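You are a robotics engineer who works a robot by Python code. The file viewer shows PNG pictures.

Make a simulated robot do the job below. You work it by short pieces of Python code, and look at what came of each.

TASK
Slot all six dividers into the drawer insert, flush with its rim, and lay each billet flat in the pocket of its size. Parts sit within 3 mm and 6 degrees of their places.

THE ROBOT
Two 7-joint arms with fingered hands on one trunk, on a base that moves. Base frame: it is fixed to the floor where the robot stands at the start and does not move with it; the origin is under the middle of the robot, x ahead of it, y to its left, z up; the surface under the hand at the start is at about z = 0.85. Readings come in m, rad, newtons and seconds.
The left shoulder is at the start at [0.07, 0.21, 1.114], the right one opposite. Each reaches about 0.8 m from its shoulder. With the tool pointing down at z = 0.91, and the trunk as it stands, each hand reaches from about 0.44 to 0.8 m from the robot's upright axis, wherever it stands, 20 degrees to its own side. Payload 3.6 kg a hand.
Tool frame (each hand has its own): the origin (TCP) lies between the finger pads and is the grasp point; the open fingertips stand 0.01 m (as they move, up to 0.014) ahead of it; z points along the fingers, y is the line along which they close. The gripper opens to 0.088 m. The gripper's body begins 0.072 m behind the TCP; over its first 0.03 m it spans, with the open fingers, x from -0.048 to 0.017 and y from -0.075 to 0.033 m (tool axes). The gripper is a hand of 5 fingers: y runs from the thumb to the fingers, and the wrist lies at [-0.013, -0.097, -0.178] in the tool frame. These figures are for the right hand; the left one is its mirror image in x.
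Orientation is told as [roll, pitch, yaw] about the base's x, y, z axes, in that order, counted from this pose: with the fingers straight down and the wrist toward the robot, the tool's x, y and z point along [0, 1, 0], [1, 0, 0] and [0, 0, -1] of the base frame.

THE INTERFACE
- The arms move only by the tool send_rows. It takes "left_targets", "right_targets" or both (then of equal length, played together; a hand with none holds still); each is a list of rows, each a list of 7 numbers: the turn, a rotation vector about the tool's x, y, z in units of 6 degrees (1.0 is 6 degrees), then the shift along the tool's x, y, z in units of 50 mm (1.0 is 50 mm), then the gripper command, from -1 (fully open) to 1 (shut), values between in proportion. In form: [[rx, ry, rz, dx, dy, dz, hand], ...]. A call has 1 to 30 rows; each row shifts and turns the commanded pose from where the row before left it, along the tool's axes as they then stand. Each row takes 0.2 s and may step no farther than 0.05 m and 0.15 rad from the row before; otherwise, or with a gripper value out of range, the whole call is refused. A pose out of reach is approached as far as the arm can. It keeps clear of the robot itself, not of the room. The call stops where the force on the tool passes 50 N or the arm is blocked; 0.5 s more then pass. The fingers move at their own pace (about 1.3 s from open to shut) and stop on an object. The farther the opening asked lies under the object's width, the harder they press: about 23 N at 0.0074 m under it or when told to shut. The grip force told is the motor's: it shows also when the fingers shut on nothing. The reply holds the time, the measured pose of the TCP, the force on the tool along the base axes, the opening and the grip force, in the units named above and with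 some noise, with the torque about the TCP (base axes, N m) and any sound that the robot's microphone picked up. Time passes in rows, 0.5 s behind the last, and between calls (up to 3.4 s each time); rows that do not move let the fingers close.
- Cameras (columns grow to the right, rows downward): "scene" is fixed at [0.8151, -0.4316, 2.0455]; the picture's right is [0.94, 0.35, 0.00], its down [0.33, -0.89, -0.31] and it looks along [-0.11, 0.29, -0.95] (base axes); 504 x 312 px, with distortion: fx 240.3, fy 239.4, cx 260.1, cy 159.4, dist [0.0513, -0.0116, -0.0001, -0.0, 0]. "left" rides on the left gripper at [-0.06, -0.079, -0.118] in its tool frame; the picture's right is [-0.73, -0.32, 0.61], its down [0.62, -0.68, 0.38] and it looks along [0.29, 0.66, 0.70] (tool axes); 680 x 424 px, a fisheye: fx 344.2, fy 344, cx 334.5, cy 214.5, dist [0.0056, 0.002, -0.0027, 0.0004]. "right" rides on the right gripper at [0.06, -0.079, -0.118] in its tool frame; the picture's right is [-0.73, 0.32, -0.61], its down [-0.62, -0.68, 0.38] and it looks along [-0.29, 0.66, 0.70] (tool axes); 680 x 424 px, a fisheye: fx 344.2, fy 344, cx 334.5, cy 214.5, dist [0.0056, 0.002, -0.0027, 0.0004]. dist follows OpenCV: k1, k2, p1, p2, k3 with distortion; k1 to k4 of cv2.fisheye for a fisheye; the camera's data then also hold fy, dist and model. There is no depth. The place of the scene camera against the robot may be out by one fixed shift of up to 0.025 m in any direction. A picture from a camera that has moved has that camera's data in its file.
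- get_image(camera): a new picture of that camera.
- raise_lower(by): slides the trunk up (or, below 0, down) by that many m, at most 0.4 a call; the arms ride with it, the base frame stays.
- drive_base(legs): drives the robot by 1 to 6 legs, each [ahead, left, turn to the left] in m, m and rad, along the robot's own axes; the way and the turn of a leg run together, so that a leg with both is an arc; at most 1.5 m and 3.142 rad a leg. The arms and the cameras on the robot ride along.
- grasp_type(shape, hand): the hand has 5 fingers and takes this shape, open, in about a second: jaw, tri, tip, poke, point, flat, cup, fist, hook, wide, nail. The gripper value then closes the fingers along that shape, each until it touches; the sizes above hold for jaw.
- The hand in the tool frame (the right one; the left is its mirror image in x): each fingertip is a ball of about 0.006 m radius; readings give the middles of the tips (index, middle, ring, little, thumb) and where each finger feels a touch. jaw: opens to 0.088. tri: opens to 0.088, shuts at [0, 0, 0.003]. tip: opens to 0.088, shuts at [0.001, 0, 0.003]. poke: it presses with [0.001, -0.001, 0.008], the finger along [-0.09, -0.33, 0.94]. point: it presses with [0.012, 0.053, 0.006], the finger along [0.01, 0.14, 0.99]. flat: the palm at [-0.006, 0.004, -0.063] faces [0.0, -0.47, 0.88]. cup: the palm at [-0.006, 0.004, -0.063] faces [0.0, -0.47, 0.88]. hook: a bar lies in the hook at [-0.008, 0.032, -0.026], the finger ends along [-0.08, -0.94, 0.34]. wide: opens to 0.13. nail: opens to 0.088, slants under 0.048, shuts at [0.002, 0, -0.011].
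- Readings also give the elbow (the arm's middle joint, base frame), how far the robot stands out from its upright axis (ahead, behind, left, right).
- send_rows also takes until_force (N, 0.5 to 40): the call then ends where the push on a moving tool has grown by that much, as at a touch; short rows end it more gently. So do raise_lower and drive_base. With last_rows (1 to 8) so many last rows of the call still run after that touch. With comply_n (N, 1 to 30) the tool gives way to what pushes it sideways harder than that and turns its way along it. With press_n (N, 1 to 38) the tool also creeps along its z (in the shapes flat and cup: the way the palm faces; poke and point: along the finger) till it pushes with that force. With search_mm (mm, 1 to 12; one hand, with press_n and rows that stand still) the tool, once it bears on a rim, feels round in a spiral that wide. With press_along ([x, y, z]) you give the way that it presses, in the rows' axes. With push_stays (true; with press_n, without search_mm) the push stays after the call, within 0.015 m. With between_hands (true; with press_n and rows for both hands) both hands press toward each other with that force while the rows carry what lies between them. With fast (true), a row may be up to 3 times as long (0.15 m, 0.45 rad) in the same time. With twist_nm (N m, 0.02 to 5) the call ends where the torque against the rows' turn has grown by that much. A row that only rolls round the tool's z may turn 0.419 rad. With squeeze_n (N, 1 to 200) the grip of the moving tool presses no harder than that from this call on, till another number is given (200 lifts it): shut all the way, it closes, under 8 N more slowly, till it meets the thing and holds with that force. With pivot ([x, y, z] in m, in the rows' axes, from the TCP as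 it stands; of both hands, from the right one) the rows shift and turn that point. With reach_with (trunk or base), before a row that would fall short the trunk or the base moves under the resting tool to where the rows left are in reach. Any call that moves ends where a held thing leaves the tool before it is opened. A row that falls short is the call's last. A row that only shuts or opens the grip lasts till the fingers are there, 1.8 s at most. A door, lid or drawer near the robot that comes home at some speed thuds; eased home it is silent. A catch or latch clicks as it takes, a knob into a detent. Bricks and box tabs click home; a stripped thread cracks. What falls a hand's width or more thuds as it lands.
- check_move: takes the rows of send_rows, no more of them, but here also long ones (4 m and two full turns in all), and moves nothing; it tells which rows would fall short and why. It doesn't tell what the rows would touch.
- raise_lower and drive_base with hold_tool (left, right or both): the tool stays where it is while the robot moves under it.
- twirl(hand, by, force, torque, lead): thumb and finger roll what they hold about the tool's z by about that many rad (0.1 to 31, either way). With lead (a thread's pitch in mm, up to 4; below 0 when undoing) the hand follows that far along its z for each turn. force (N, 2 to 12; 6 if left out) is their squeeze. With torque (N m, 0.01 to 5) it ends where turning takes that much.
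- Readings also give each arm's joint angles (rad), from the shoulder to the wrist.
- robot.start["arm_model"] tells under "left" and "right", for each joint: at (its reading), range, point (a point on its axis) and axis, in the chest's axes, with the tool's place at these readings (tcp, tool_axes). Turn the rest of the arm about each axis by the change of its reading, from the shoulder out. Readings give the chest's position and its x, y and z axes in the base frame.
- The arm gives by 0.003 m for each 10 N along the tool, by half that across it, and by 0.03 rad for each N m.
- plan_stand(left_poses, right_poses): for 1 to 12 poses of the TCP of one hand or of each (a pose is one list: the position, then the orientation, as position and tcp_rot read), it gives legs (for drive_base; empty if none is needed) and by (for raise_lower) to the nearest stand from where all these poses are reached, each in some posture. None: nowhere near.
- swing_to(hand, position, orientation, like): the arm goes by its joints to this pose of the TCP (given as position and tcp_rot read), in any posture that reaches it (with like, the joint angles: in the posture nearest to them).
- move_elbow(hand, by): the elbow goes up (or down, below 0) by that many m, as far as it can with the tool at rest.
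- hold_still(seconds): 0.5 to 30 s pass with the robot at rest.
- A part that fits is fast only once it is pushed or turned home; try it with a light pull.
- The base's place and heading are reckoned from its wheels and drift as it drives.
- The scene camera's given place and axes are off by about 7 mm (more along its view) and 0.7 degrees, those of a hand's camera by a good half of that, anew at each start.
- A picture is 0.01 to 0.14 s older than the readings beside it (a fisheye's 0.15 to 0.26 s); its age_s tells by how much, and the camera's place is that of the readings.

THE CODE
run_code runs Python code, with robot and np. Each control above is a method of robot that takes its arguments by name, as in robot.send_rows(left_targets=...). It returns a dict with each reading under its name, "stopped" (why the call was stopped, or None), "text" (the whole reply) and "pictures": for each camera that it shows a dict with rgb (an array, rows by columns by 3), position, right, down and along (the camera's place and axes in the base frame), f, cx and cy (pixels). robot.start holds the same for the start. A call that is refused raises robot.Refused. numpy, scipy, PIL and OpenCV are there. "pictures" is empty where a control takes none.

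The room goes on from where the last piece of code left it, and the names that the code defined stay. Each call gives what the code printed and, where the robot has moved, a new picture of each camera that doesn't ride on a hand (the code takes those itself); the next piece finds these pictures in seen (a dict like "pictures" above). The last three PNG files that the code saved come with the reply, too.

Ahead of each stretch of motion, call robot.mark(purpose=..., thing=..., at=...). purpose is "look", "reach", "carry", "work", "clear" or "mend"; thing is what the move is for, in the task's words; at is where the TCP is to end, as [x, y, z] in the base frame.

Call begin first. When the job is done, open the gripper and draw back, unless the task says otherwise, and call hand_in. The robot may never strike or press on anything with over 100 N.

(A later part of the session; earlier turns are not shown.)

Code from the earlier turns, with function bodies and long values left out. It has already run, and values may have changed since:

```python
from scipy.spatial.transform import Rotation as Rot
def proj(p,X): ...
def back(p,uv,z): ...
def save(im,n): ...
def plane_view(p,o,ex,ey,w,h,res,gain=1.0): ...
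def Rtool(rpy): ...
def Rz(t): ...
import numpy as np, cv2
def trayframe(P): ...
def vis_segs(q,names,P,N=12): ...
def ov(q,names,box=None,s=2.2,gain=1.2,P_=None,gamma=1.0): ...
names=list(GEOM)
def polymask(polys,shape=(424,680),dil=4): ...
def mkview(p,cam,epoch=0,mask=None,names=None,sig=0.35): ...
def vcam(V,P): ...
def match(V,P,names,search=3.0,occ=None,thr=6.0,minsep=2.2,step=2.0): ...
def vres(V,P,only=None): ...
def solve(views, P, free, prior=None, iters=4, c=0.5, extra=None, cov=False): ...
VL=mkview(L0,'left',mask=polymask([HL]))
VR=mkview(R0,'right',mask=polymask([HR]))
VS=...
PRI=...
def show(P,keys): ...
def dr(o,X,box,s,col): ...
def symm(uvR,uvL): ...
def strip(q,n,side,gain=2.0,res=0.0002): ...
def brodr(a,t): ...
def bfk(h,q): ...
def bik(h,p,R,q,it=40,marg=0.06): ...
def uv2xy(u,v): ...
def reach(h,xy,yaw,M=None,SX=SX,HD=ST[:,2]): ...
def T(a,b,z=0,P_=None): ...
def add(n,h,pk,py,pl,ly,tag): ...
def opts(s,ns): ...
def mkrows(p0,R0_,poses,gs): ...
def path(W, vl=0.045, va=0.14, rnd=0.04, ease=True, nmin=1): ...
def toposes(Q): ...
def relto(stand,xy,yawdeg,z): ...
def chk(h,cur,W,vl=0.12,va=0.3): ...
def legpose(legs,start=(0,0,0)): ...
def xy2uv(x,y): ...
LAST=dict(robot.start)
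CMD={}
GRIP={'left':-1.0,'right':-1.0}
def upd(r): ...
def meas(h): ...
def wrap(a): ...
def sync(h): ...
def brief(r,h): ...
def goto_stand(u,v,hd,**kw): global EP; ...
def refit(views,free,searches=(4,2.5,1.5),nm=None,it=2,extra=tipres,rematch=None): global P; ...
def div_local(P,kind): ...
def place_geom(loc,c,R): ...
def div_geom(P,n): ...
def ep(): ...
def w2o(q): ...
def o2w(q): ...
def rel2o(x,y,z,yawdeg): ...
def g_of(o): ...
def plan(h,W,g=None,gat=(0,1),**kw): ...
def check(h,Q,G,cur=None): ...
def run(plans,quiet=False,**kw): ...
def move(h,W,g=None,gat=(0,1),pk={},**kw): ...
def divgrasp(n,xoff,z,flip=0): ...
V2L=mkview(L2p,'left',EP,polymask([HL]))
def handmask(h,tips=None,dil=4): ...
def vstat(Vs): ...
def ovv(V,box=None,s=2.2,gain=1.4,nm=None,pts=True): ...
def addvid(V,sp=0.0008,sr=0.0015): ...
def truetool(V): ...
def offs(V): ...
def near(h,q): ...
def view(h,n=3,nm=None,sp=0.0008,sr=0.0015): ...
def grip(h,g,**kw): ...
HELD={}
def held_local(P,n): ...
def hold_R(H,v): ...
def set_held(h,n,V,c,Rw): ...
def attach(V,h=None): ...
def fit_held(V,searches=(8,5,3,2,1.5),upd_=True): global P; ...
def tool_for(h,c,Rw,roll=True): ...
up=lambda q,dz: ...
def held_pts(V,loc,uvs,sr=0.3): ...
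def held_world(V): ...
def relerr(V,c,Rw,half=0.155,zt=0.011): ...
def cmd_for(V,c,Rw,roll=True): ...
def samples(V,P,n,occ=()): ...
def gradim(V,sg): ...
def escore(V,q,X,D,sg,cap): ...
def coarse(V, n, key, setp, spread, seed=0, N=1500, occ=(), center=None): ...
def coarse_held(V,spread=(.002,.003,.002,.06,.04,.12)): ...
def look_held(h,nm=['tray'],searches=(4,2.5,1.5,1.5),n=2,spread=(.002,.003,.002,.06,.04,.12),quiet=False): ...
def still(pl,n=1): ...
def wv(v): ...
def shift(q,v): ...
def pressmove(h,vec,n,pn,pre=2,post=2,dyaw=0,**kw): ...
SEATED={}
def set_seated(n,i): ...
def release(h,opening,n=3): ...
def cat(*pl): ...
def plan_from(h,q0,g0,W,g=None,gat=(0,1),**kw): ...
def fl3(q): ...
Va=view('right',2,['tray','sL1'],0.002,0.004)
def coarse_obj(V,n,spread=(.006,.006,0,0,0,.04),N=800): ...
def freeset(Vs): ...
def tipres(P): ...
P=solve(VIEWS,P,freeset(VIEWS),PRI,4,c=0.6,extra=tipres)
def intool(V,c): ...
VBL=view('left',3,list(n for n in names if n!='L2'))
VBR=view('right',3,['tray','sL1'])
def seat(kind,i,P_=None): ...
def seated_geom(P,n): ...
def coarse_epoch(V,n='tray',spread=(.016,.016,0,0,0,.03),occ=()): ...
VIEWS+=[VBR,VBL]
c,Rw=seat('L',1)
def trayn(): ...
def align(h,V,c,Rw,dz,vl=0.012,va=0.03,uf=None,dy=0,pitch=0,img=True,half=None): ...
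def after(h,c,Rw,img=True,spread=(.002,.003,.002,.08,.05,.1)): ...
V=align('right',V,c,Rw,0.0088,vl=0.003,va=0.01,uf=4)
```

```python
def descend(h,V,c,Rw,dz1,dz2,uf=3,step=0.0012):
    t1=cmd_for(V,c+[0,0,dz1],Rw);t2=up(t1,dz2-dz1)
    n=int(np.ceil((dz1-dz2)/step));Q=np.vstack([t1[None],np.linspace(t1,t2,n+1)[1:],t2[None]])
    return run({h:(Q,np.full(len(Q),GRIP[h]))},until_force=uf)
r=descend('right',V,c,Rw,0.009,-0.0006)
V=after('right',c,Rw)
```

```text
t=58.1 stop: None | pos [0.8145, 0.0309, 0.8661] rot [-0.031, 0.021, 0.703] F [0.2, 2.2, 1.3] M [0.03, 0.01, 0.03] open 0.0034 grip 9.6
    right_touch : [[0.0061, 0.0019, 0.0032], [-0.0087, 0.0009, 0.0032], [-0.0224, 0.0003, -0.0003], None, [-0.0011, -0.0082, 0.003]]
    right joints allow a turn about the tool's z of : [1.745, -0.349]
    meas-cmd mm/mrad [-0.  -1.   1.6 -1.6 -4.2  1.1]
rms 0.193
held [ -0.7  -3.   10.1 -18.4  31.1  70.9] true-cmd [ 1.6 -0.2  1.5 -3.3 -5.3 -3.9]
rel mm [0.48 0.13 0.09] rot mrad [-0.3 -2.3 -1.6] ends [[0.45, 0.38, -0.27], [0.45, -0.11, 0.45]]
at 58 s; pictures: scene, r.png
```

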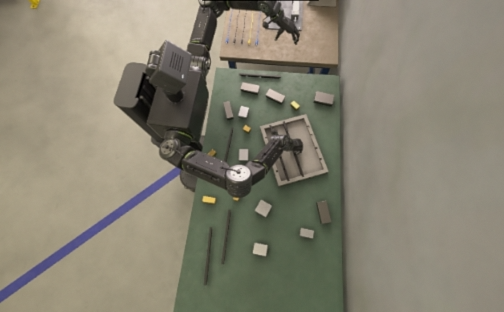

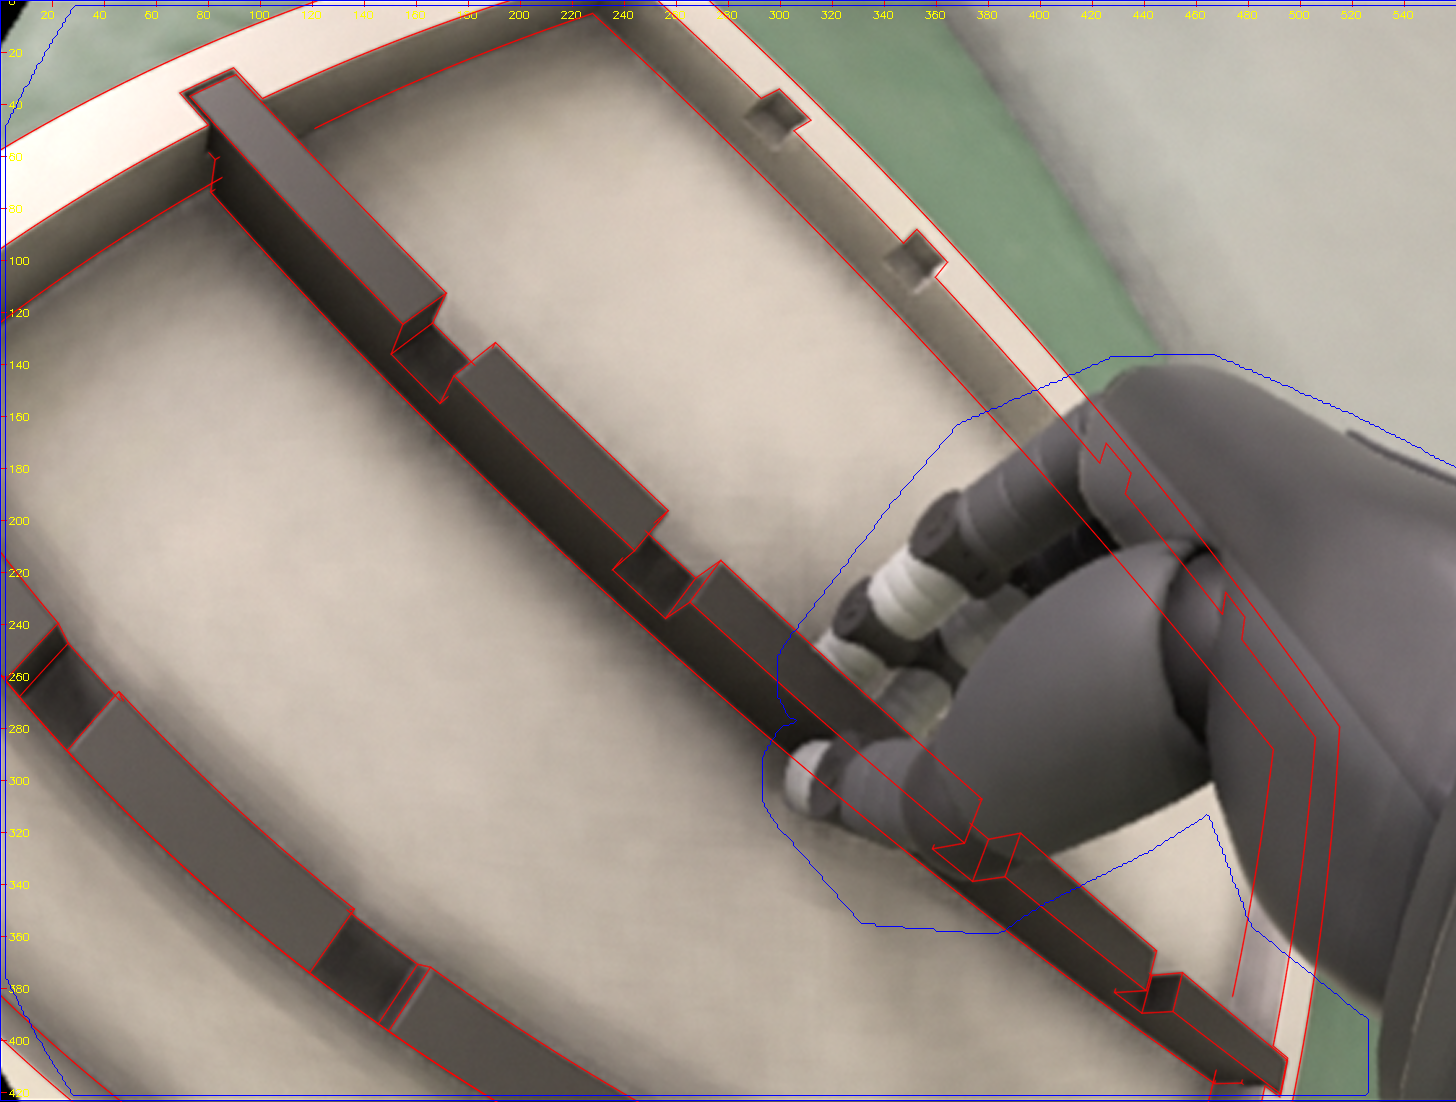

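```python
def seatgrasp(i,xoff,z,flip,dy=0):
    c,Rw=seat('S',i);th=np.arctan2(Rw[1,0],Rw[0,0]);p=c+Rw[:,0]*xoff
    return np.array([p[0],p[1],p[2]+z,0,0,th+np.pi/2+flip*np.pi+dy])
def unw(q,yaw0): q=np.array(q);q[5]=yaw0+wrap(q[5]-yaw0);return q
def relo(q):
    bx,by,h=LAST['robot x, y, heading'];p=Rz(-h)@(np.array(q[:3])-[bx,by,0]);return [round(p[0],3),round(p[1],3),round(np.degrees(q[5]-h))]
def natural(h,q):
    hd=LAST['robot x, y, heading'][2];return unw(q,hd+np.radians(55 if h=='right' else -55))
def tryjob(h,pk,pl,zc=0.07):
    pk=natural(h,w2o(pk));pl=natural(h,w2o(pl));q0=CMD[h].copy();q0[2]=max(q0[2],pk[2]+zc)
    pr=plan(h,[q0,up(pk,zc),pk,up(pk,zc),up(pl,zc-0.01),pl],rnd=0.005,ease=False)
    Q,G=pr;Q2=path([CMD[h],q0,up(pk,zc),pk,up(pk,zc),up(pl,zc-0.01),pl],0.09,0.3,0.005,False)
    print(h,relo(pk),relo(pl),check(h,Q2,np.zeros(len(Q2)))[:260])
for i in range(4): print('SC',i,end=' ');tryjob('right',divgrasp('SC',0.022,0.011),seatgrasp(i,0.022,0.011,0,0.08))
for i in (2,3): print('SD',i,end=' ');tryjob('right',divgrasp('SD',-0.02,0.011,1),seatgrasp(i,-0.02,0.011,1,0.08))
for i in (0,2,3): print('SA',i,end=' ');tryjob('left',divgrasp('SA',0.022,0.011,1),seatgrasp(i,0.022,0.011,1,-0.08))
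for f in (0,1):
  for h in ('left','right'):
    for k in (0,1):
      q=divgrasp('SB',0,0.011,k+f);print('SB rev',f,end=' ');tryjob(h,q,seatgrasp(0,0.02,0.011,k))
```

```text
SC 0 right [np.float64(0.294), np.float64(-0.53), 1] [np.float64(0.551), np.float64(0.053), 118] every row is in reach
SC 1 right [np.float64(0.294), np.float64(-0.53), 1] [np.float64(0.57), np.float64(0.007), 118] every row is in reach
SC 2 right [np.float64(0.294), np.float64(-0.53), 1] [np.float64(0.6), np.float64(-0.063), 118] right hand would fall short: row 16 (row 16: joint 5, 6 at its end (1 is at the shoulder); short by 0.007 m and 0.017 rad; no clear posture reaches the last pose from here; it does with the base 0.1 m ahead and 0.0 to the left; it does with the tool turned by 
SC 3 right [np.float64(0.294), np.float64(-0.53), 1] [np.float64(0.624), np.float64(-0.119), 118] right hand would fall short: row 15, 16 (row 15: joint 5, 6 at its end (1 is at the shoulder); short by 0.009 m and 0.035 rad; no clear posture reaches the last pose from here; it does with the base 0.1 m ahead and 0.0 to the left; it does with the tool turned
SD 2 right [np.float64(0.228), np.float64(-0.618), 5] [np.float64(0.561), np.float64(-0.08), -62] right hand would fall short: row 14, 16, 17, 18 (row 14: joint 6 at its end (1 is at the shoulder); short by 0.031 m and 0.052 rad; another posture of the arm reaches the last pose; with reach_with the robot looks for a place from which the rows are in reach)
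SD 3 right [np.float64(0.228), np.float64(-0.618), 5] [np.float64(0.585), np.float64(-0.136), -62] every row is in reach
SA 0 left [np.float64(0.365), np.float64(0.385), -88] [np.float64(0.551), np.float64(0.053), -72] every row is in reach
SA 2 left [np.float64(0.365), np.float64(0.385), -88] [np.float64(0.6), np.float64(-0.063), -72] every row is in reach
SA 3 left [np.float64(0.365), np.float64(0.385), -88] [np.float64(0.624), np.float64(-0.119), -72] left hand would fall short: row 14 (row 14: the arm would meet the other arm; short by 0.048 m and 0.0 rad; the last pose is in reach with the trunk moved by -0.1 m; with reach_with the robot looks for a place from which the rows are in reach)
SB rev 0 left [np.float64(0.23), np.float64(-0.08), -2] [np.float64(0.549), np.float64(0.052), 113] left hand would fall short: row 3, 4, 5, 6, 7, 8, 9, 10, 11, 12, 13, 14, 15, 16 (row 3: joint 4 at its end (1 is at the shoulder); short by 0.047 m and 0.0 rad; no clear posture reaches the last pose from here; it does with the base 0.071 m ahead and -0.071 to
SB rev 0 left [np.float64(0.23), np.float64(-0.08), -182] [np.float64(0.549), np.float64(0.052), -67] left hand would fall short: row 9, 10, 11, 12, 13, 14, 15, 16, 17, 18, 19, 20 (row 9: joint 1, 2 at its end (1 is at the shoulder); short by 0.028 m and 0.14 rad; another posture of the arm reaches the last pose; with reach_with the robot looks for a place fro
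SB rev 0 right [np.float64(0.23), np.float64(-0.08), -2] [np.float64(0.549), np.float64(0.052), 113] right hand would fall short: row 4, 5, 6, 7, 8, 9 (row 4: joint 4 at its end (1 is at the shoulder); short by 0.076 m and 0.122 rad; another posture of the arm reaches the last pose; with reach_with the robot looks for a place from which the rows are in reach)
SB rev 0 right [np.float64(0.23), np.float64(-0.08), 178] [np.float64(0.549), np.float64(0.052), -67] right hand would fall short: row 26 (row 26: the arm would meet the robot's body; short by 0.031 m and 0.052 rad; the last pose is in reach with the trunk moved by 0.05 m; with reach_with the robot looks for a place from which the rows are in reach)
SB rev 1 left [np.float64(0.23), np.float64(-0.08), -182] [np.float64(0.549), np.float64(0.052), 113] left hand would fall short: row 9, 10, 11, 12, 13, 14, 15, 16, 17, 18, 19, 20, 21, 22, 23, 24, 25, 26, 27, 28, 29, 30 (row 9: joint 1, 2 at its end (1 is at the shoulder); short by 0.044 m and 0.227 rad; no clear posture reaches the last pose from here; it doe
SB rev 1 left [np.float64(0.23), np.float64(-0.08), -2] [np.float64(0.549), np.float64(0.052), -67] left hand would fall short: row 3, 4, 5, 6, 7, 8, 9, 10, 11, 12, 13 (row 3: joint 4 at its end (1 is at the shoulder); short by 0.047 m and 0.0 rad; another posture of the arm reaches the last pose; with reach_with the robot looks for a place from which the ro
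SB rev 1 right [np.float64(0.23), np.float64(-0.08), 178] [np.float64(0.549), np.float64(0.052), 113] every row is in reach
SB rev 1 right [np.float64(0.23), np.float64(-0.08), -2] [np.float64(0.549), np.float64(0.052), -67] right hand would fall short: row 4, 5, 6, 7, 11 (row 4: joint 4 at its end (1 is at the shoulder); short by 0.076 m and 0.122 rad; the last pose is in reach with the trunk moved by 0.05 m; with reach_with the robot looks for a place from which the rows are in
at 58 s; pictures: scene
```

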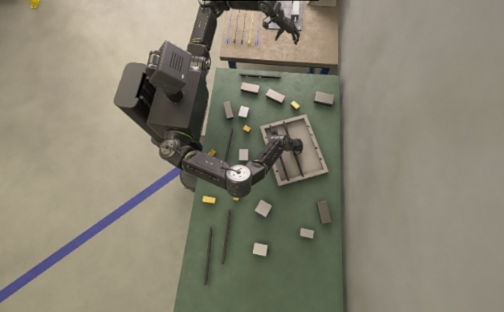

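```python
rows=[]
x,y,th=P['SB'];R=Rz(th)
for V_,sd_ in [(VL,-1),(VR,-1),(V2L,-1),(VS,1)]:
    q=vcam(V_,P);o=np.array([x,y,P['z0'][0]])
    print((R.T@(q['position']-o)).round(3))
    im=plane_view(q,o+[0,0,0.014]-R[:,0]*0.135+R[:,1]*0.012,R[:,0],-R[:,1],0.27,0.024,0.0002,2.2)[:,:1350]
    im=cv2.resize(im,(1350,240)).copy()
    for n_ in (-0.0753,0.0007,0.0753):
        pt=back(q,proj(q,o+R@[n_,sd_*0.005,0.004])[None],o[2]+0.014)[0];cx_=int(((R.T@(pt-o))[0]+0.135)/0.0002);cv2.line(im,(cx_,0),(cx_,30),(255,0,0),2);cv2.line(im,(cx_,215),(cx_,240),(255,0,0),2)
    rows.append(im)
save(np.vstack(rows),'s.png')
```

```text
[-0.242 -0.049  0.439]
[-0.002 -0.021  0.343]
[-0.126 -0.001  0.352]
[0.404 0.249 1.185]
at 58 s; pictures: s.png
```

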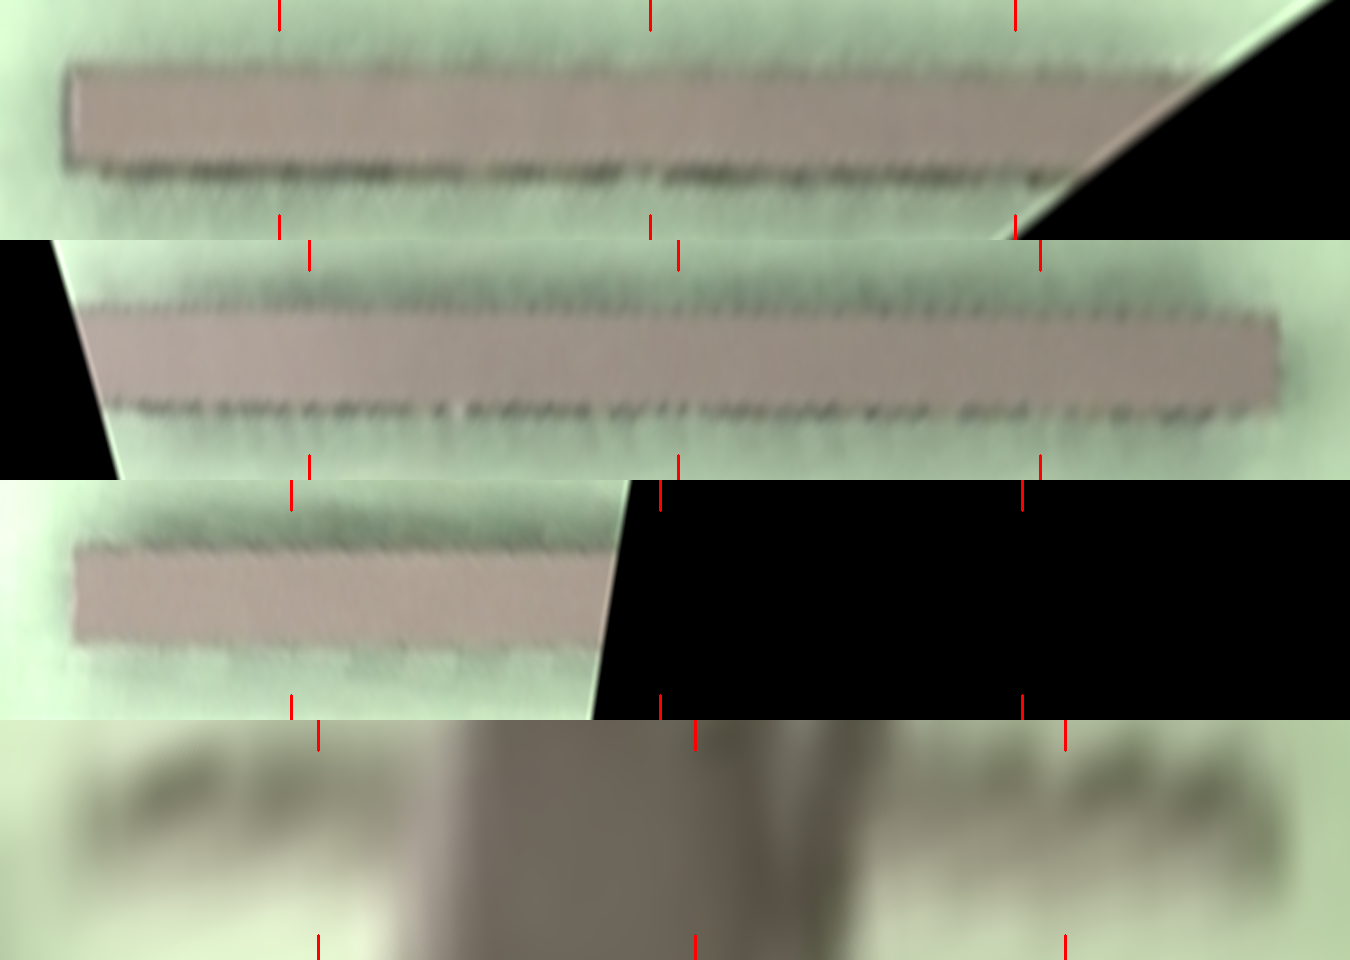

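```python
P['SB'][2]+=np.pi
def clear(h,thing,opening=0.03,dz=0.06,g2=None):
    q1=up(CMD[h],dz);q1[3:5]=0
    robot.mark(purpose='clear',thing=thing,at=fl3(q1))
    r=run({h:still(cat(release(h,opening),plan_from(h,CMD[h],g_of(opening),[q1],g2)),1)});HELD.pop(h,None);return r
def check_seat(h,n,img=True):
    V=view(h,2,trayn(),0.002,0.004);refit([V],[V['id']]+[k for k in trayn() if k!='tray'],(3,2,1.5),extra=None)
    for k in trayn()[1:]: print(k,(P[k]*1000).round(1),(P['_sd'][k]*1000).round(1))
    for k in trayn()[1:]: PRI[k]=(P[k].copy(),[.001,.001,.001,.02,.005,.005])
    if img: save(ovv(V,(0,0,560,424) if h=='right' else (120,0,680,424),2.4,1.3,pts=False),'l.png')
    return V
def hover(h,thing,gq,dzh=0.038,g=None,via=None,zc=0.035,other=None):
    hv=up(gq,dzh);W=(via or [])+[up(hv,zc),hv];pr=still(plan(h,W,g,(0,0.7),va=0.145))
    ck=check(h,*pr);print(len(pr[0]),ck)
    if not ck.startswith('every'): return None
    robot.mark(purpose='reach',thing=thing,at=fl3(gq))
    return run({h:pr,**(other or {})})
def locate(h,n,others=(),img=True,spread=(.008,.008,0,0,0,.03)):
    V=view(h,2,[n]+list(others));V['occ']=[k for k in names if k!=n and k not in others and k[0]!='s' and k!='tray']
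    b=coarse_obj(V,n,spread);P[n][:3]+=b[[0,1,5]]
    V['names']=[n];refit([V],[n],(3,2,1.5),extra=None);print(n,'coarse',(b[[0,1,5]]*1000).round(1),P[n],'true-cmd',(offs(V)*1000).round(1))
    if img: save(ovv(V,(0,0,560,424) if h=='right' else (120,0,680,424),2.4,1.6,pts=False),'r.png')
    return V
clear('right','long divider');set_seated('L2',1);check_seat('right','L2')
gq=natural('right',w2o(divgrasp('SC',0.022,0.0112)))
hover('right','short divider',gq,g=g_of(0.034))
V=locate('right','SC')
```

```text
t=61.2 stop: None | pos [0.8157, 0.0327, 0.9234] rot [-0.001, -0.001, 0.7] F [0.5, 0.0, -0.2] M [0.01, -0.03, 0.04] open 0.0298 grip 0.0
    right joints allow a turn about the tool's z of : [1.745, -1.571]
    meas-cmd mm/mrad [ 1.2  0.8 -1.1 -1.  -1.  -1.9]
rms 0.152
sL1 [ -0.1   0.6  -0.8   0.7   7.9 -16.5] [ 0.5  0.5  2.4 28.1 21.   2.9]
sL2 [ 0.4 -0.4  0.1 -6.6 -2.4  0.1] [0.2 0.1 0.2 4.8 2.3 1.2]
16 every row is in reach
t=65.7 stop: None | pos [0.6619, -0.5083, 0.9003] rot [0.001, -0.003, 0.255] F [0.3, -0.2, 0.2] M [-0.05, -0.05, -0.02] open 0.0325 grip 0.1
    right joints allow a turn about the tool's z of : [1.222, -1.047]
    meas-cmd mm/mrad [ 3.6  0.2  0.   1.  -3.   1.7]
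rms 0.105
SC coarse [ 2.2 -0.8  4.1] [ 0.6592 -0.48   -1.2955] true-cmd [ 3.5 -1.5 -0.6 -1.2 -6.8  2.3]
at 66 s; pictures: scene, l.png, r.png
```

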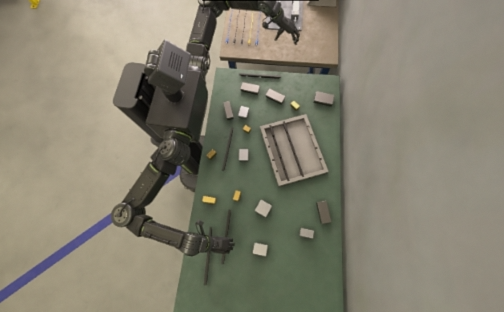

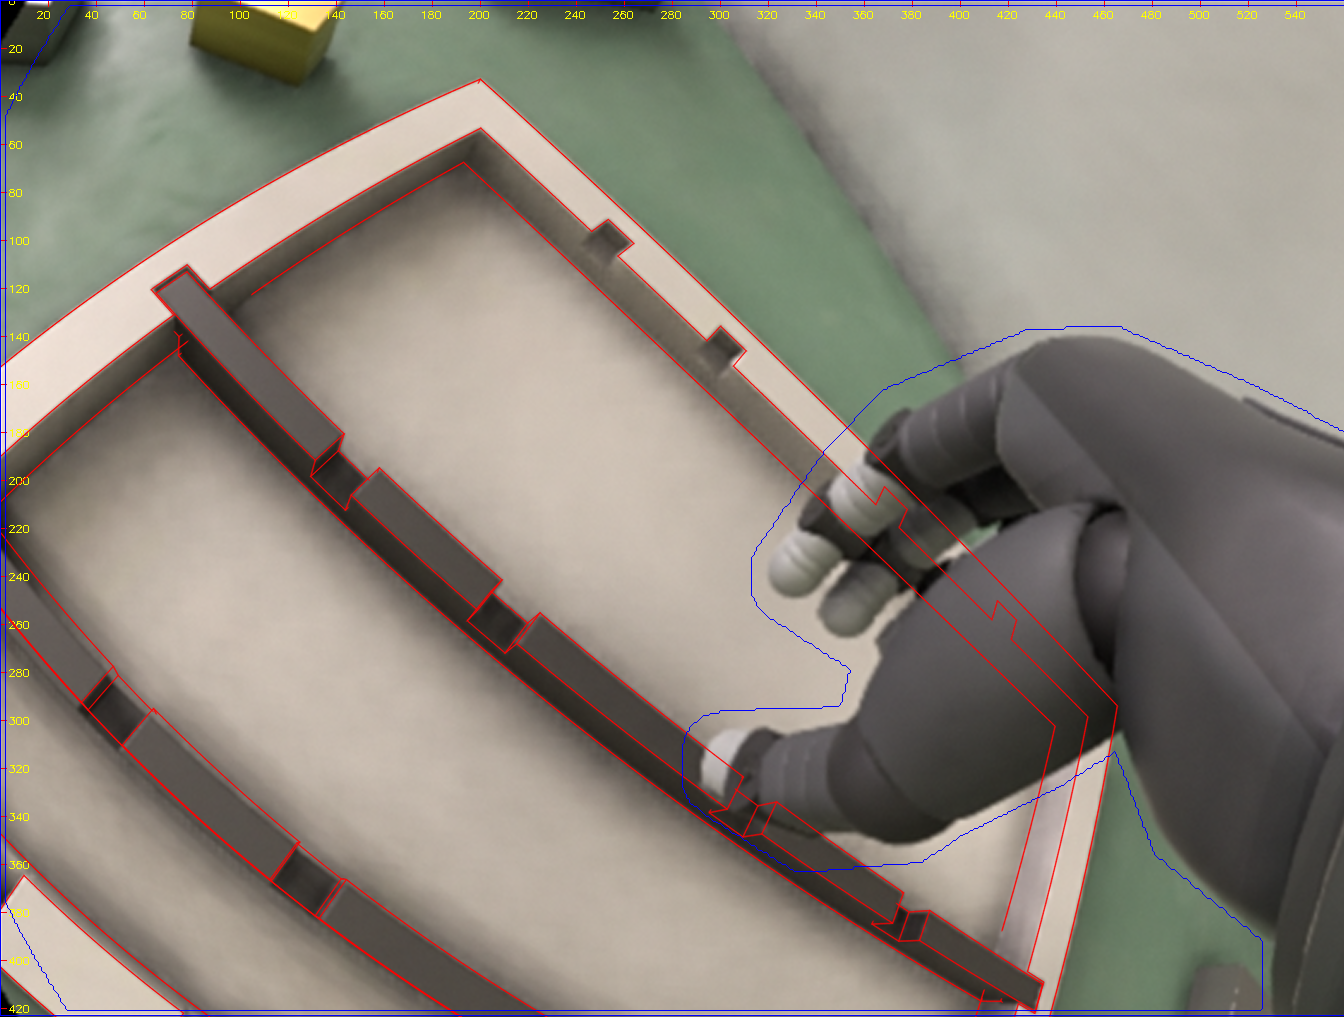

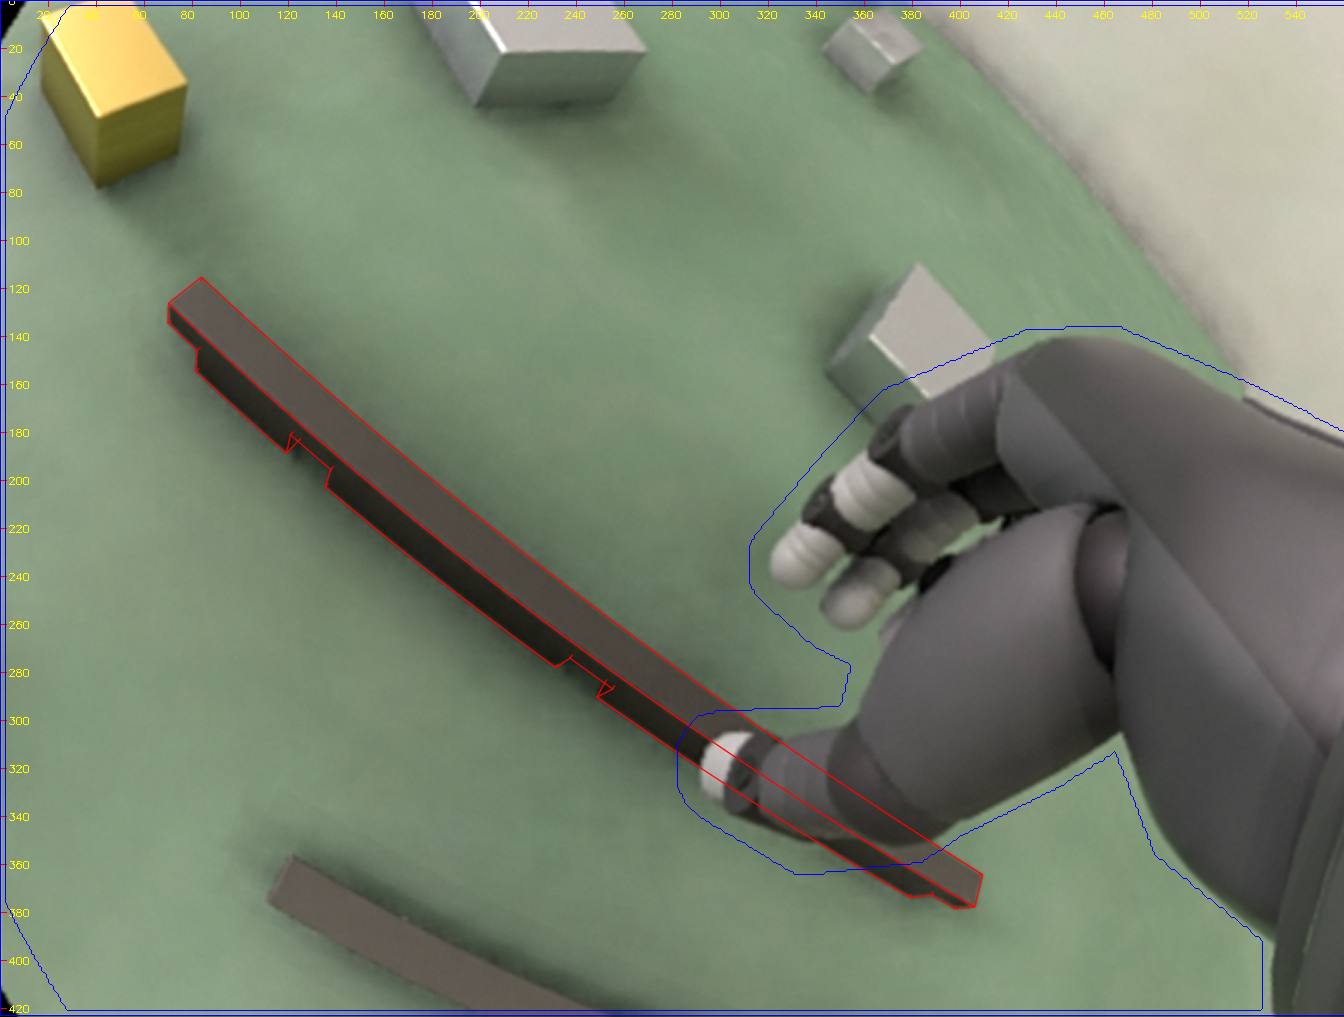

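```python
P['sL1']=np.array([0,0.0003,-0.0002,0,0,0.]);PRI['sL1']=(P['sL1'].copy(),[.001,.001,.001,.02,.005,.005])
def toolshift(q,v): q=np.array(q,float);q[:3]+=Rtool(q[3:])@np.array(v);return q
def godown(h,V,gw,yoff=0.002,vl=0.02):
    tg=near(h,w2o(toolshift(gw,[0,yoff,0])-offs(V)))
    return run({h:still(plan(h,[up(tg,0.02),tg],vl=vl,rnd=0.01))})
def take(h,n,sq,img=False):
    V=view(h,2,[n],0.002,0.004);refit([V],[V['id']],(4,2,1.5),extra=None)
    c0=np.r_[P[n][:2],P['z0'][0]];print('in tool',(intool(V,c0)*1000).round(1))
    set_held(h,n,V,c0,Rz(P[n][2]));return V
def carry(h,thing,c,Rw,dz,guess,zc=0.06,va=0.12,via=None):
    H=HELD[h];H['v'][1]=guess[0];H['v'][3:]=[0,guess[1],guess[2]]
    tg=natural(h,w2o(tool_for(h,c+[0,0,dz],Rw)));q1=up(CMD[h],zc);q2=tg.copy();q2[2]=max(q1[2],tg[2]+0.01)
    pr=still(plan(h,[q1]+(via or [])+[q2,tg],va=va,rnd=0.035,vl=0.04));ck=check(h,*pr);print(len(pr[0]),ck)
    if not ck.startswith('every'): return None
    robot.mark(purpose='carry',thing=thing,at=fl3(up(tg,-dz)))
    return run({h:pr})
godown('right',V,divgrasp('SC',0.022,0.0112))
V=take('right','SC',10)
```

```text
t=67.0 stop: None | pos [0.6607, -0.5077, 0.8631] rot [0.0, 0.004, 0.256] F [-0.1, -0.3, 0.2] M [-0.01, -0.02, 0.02] open 0.0325 grip 0.0
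    right joints allow a turn about the tool's z of : [1.222, -1.222]
    meas-cmd mm/mrad [ 1.7 -0.3  0.2 -1.2 -2.8  0.7]
rms 0.094
in tool [22.4 -0.9 12.1]
at 67 s; pictures: scene
```

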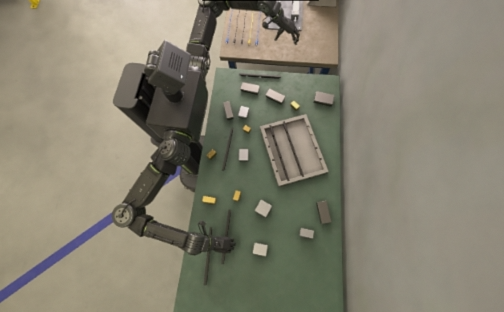

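```python
r=grip('right',1.0,squeeze_n=10)
c,Rw=seat('S',1)
carry('right','short divider',c,Rw,0.028,(-0.001,0.0,0.06))
V=after('right',c,Rw,spread=(.003,.004,.003,.1,.1,.12))
```

```text
t=68.7 stop: None | pos [0.6607, -0.5076, 0.863] rot [-0.002, 0.004, 0.256] F [-0.4, 0.6, 0.0] M [-0.01, -0.02, 0.03] open 0.0048 grip 9.7
    left_mean force : [0.0, -0.12, 0.06]
    right_mean force : [-0.02, 0.07, 0.5]
    right_touch : [[0.0054, 0.0067, 0.0032], [-0.009, 0.0055, 0.0032], [-0.0235, 0.0036, -0.0002], None, [0.0002, -0.0039, 0.0028]]
    right joints allow a turn about the tool's z of : [1.222, -1.222]
    meas-cmd mm/mrad [ 1.7 -0.2  0.1 -3.2 -2.8  0.7]
21 every row is in reach
t=74.2 stop: None | pos [0.8061, 0.079, 0.8967] rot [-0.004, 0.003, 2.261] F [0.3, -0.1, -0.2] M [0.01, 0.0, -0.04] open 0.0037 grip 9.9
    right_touch : [[0.0054, 0.0061, 0.0031], [-0.0096, 0.0061, 0.0034], [-0.023, 0.0041, 0.0004], None, [0.0009, -0.0043, 0.0029]]
    right joints allow a turn about the tool's z of : [1.222, 0.0]
    meas-cmd mm/mrad [ 1.6  0.2  0.7 -4.   3.   1.2]
rms 0.202
held [ 22.3   2.8  11.5  20.3 -22.8  92.2] true-cmd [ 3.2 -0.5 -0.1 -4.1  2.  -2.2]
rel mm [ 2.09  1.52 28.38] rot mrad [-21.3 -27.6 -34.4] ends [[1.9, 5.71, 25.13], [1.68, -2.19, 31.62]]
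at 74 s; pictures: scene, r.png
```

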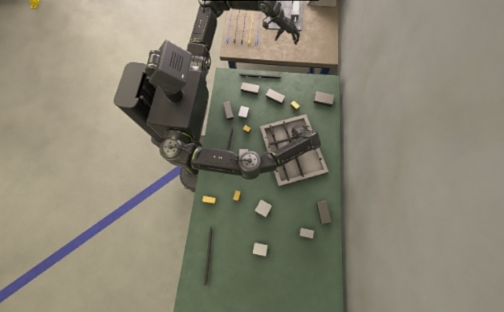

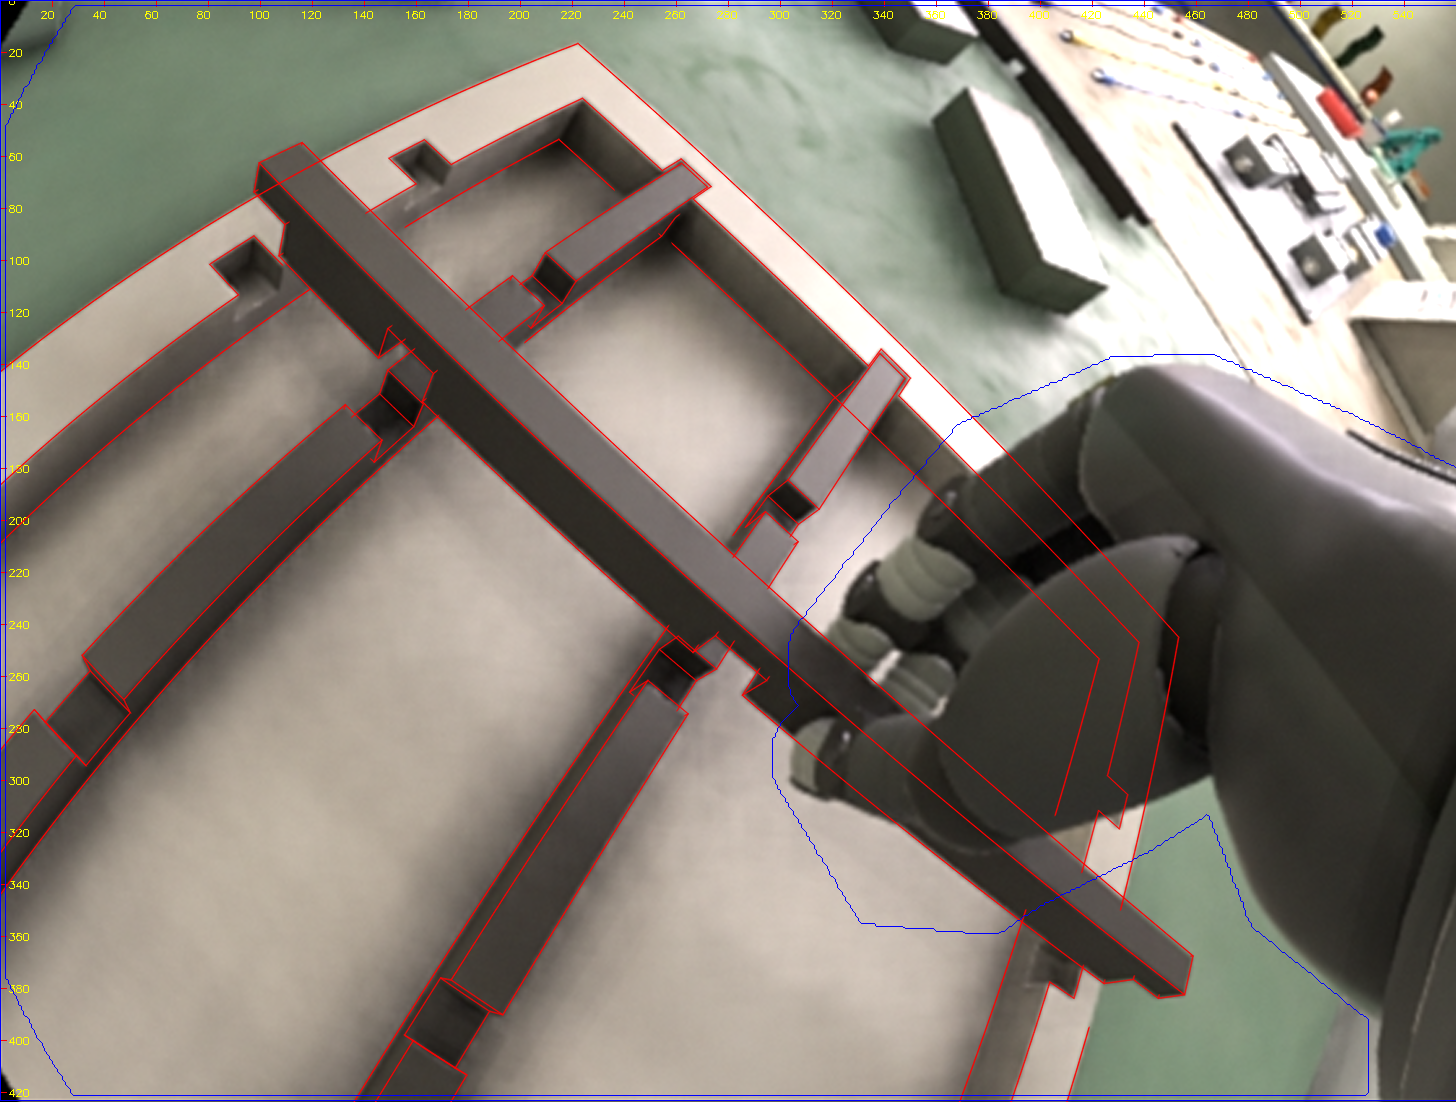

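```python
tg=cmd_for(V,c+[0,0,0.018],Rw);ck=check('right',*plan('right',[tg,up(tg,-0.018)],vl=0.005,va=0.02));print(ck,LAST['right_joint angles'])
if ck.startswith('every'): V=align('right',V,c,Rw,0.018,vl=0.004,va=0.015)
```

```text
every row is in reach [1.571, 0.155, -1.733, 0.827, 2.325, -1.351, -1.487]
t=75.5 stop: None | pos [0.8054, 0.0767, 0.8854] rot [0.019, -0.023, 2.293] F [-0.6, 0.6, -1.3] M [0.02, -0.02, 0.05] open 0.0037 grip 9.6
    right_touch : [[0.0065, 0.0059, 0.0033], [-0.0092, 0.0046, 0.0028], [-0.023, 0.0043, 0.0003], None, [0.0002, -0.0037, 0.0029]]
    right joints allow a turn about the tool's z of : [1.222, 0.0]
    meas-cmd mm/mrad [ 1.7 -0.3  0.4 -6.9  0.3 -0.8]
rms 0.213
held [ 22.4   2.8  11.5  22.2 -24.4  93. ] true-cmd [ 2.8 -1.1  1.  -5.9  2.2 -6.6]
rel mm [-0.68 -0.17 19.08] rot mrad [-1.9 -3.5 -5.3] ends [[-0.72, 0.47, 18.67], [-0.72, -0.76, 19.49]]
at 76 s; pictures: scene, r.png
```

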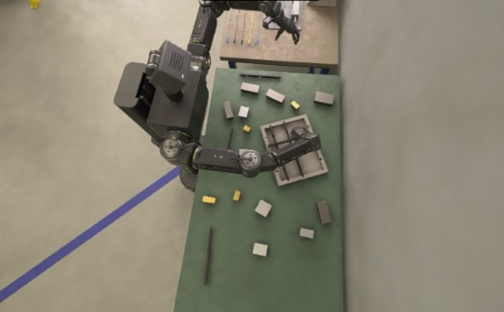

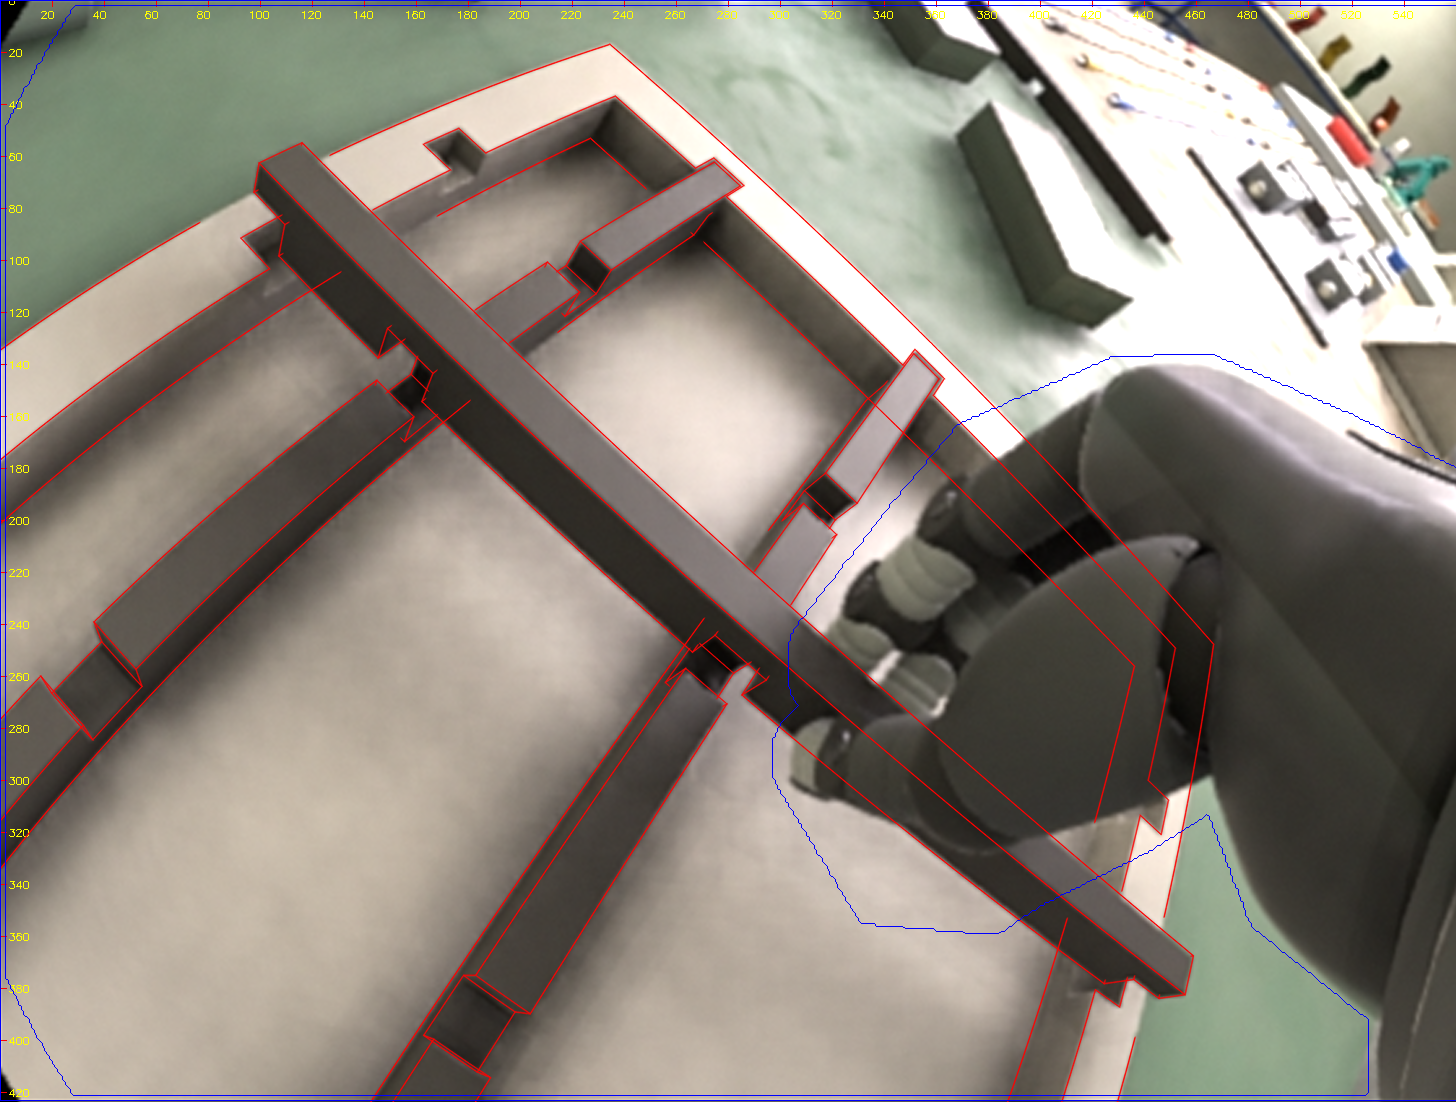

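```python
r=descend('right',V,c,Rw,0.0175,0.009,uf=3,step=0.002)
V=after('right',c,Rw)
```

```text
t=77.1 stop: None | pos [0.8055, 0.0773, 0.8759] rot [0.03, -0.026, 2.302] F [-0.1, 0.2, -1.3] M [0.0, -0.02, 0.02] open 0.0037 grip 10.6
    right_touch : [[0.0067, 0.0057, 0.0031], [-0.0083, 0.005, 0.0025], [-0.0231, 0.004, 0.0002], None, [0.0004, -0.0045, 0.0027]]
    right joints allow a turn about the tool's z of : [1.222, 0.0]
    meas-cmd mm/mrad [ 1.4 -0.4  1.1  0.8 -0.4  3. ]
rms 0.189
held [ 23.3   3.1  11.8  24.3 -34.9  99.6] true-cmd [ 2.4 -1.1  1.1  0.5 -1.7 -1.7]
rel mm [-1.39  0.38  8.97] rot mrad [ 1.7 -3.7 -1.7] ends [[-1.43, 0.56, 8.53], [-1.43, 0.15, 9.4]]
at 77 s; pictures: scene, r.png
```

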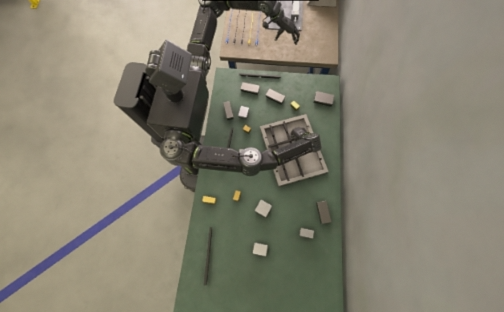

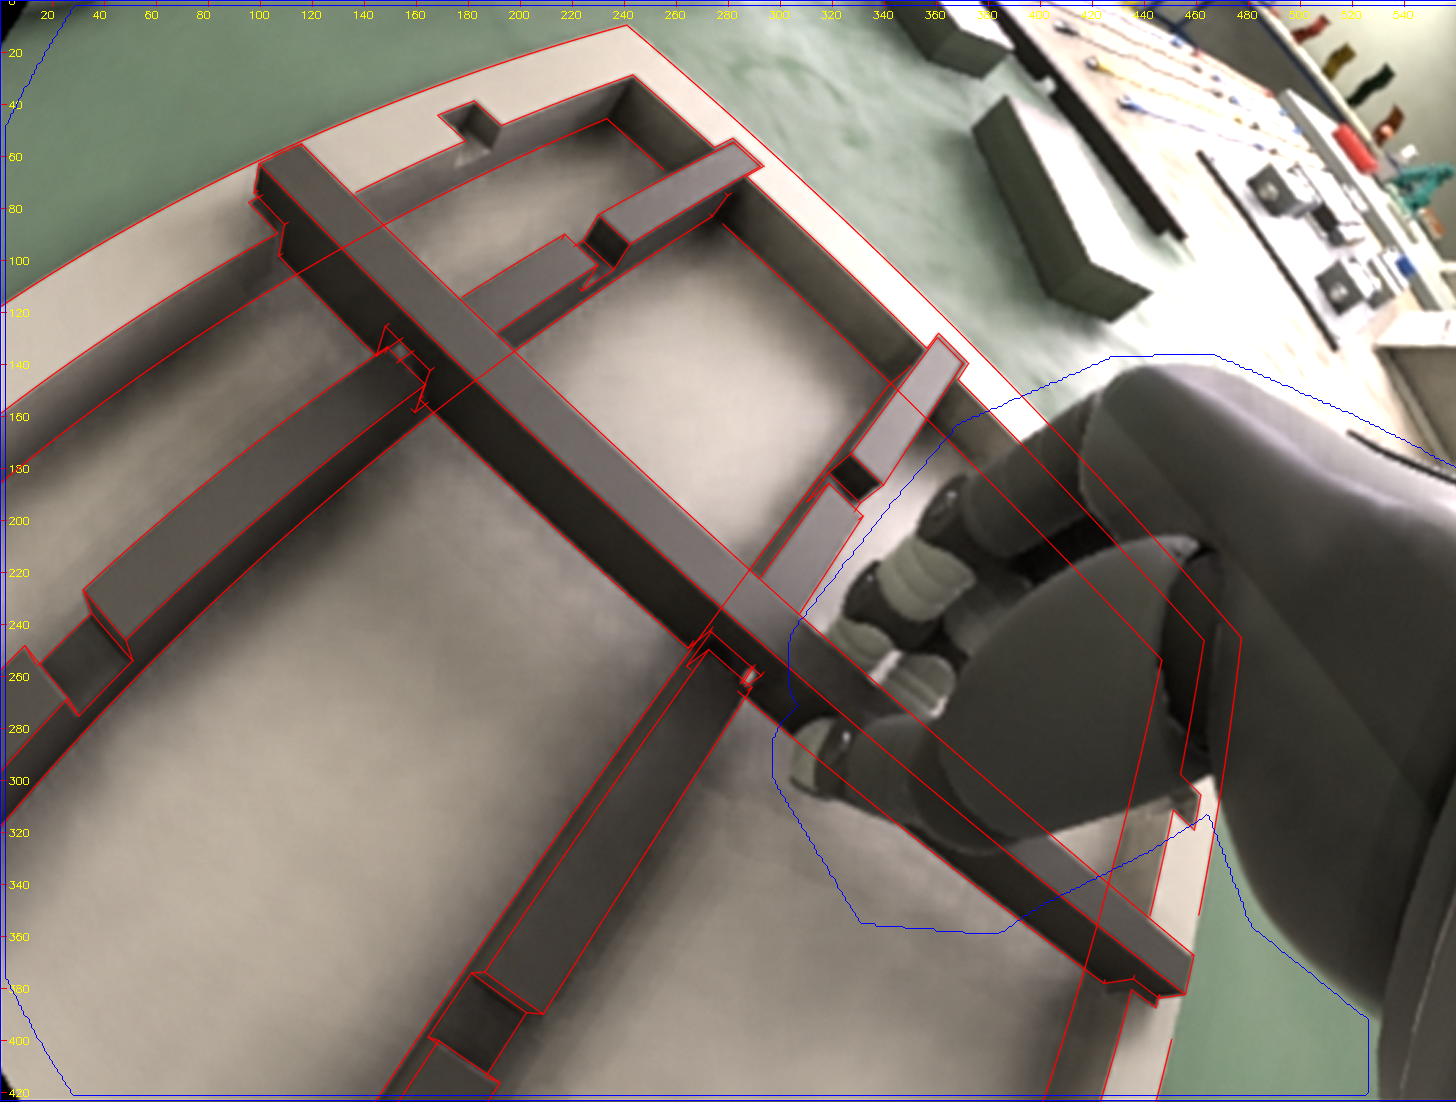

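```python
def tighten(V,v0,sg=(.00012,.0005,.00012,.02,.01,.03)):
    P[V['hold']]=np.array(v0).copy();PRI[V['hold']]=(np.array(v0).copy(),sg);refit([V],[V['id'],V['hold']],(1.5,1.2),extra=None);HELD[V['cam']]['v']=P[V['hold']].copy();print(P[V['hold']]*1000)
tighten(V,np.array([22.4,2.8,11.5,22.2,-24.4,93.])/1000);d,rv=relerr(V,c,Rw,0.116)
if abs(d[0])<0.0015:
    r=descend('right',V,c-Rw[:,1]*0.0001,Rw,0.0085,-0.0008)
    V=after('right',c,Rw)
```

```text
rms 0.192
[ 22.4139   2.8265  11.5096  20.7867 -25.4792  93.2046]
rel mm [-0.43  0.21  9.25] rot mrad [4.8 5.8 4.8] ends [[-0.36, -0.39, 9.92], [-0.37, 0.71, 8.58]]
t=78.6 stop: stopped in row 5 (right hand): the force on the tool changed by as much as was asked; the commanded pose now lies on the row's line, as far along as the tool got | pos [0.8057, 0.0763, 0.875] rot [0.023, -0.023, 2.303] F [0.4, 0.6, -0.1] M [-0.01, 0.0, 0.01] open 0.0054 grip 10.2
    right_touch : [[0.0065, 0.0065, 0.0031], [-0.0098, 0.005, 0.0034], [-0.0231, 0.003, -0.0004], None, [0.0004, -0.0054, 0.0021]]
    right joints allow a turn about the tool's z of : [1.222, 0.0]
    stopped in row 5 (right hand) : the force on the tool changed by as much as was asked; the commanded pose now lies on the row's line, as far along as the tool got
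    meas-cmd mm/mrad [ 0.  0.  0.  0.  0. -0.]
rms 0.235
held [ 23.9   2.7  11.3  36.2 -37.7 102.3] true-cmd [ 1.2  0.5 -0.9 -1.3 -1.7 -5.7]
rel mm [-1.26 -0.18  7.38] rot mrad [-11.8 -15.4  -4.5] ends [[-1.41, 0.46, 5.59], [-1.44, -0.57, 9.16]]
at 79 s; pictures: scene, r.png
```

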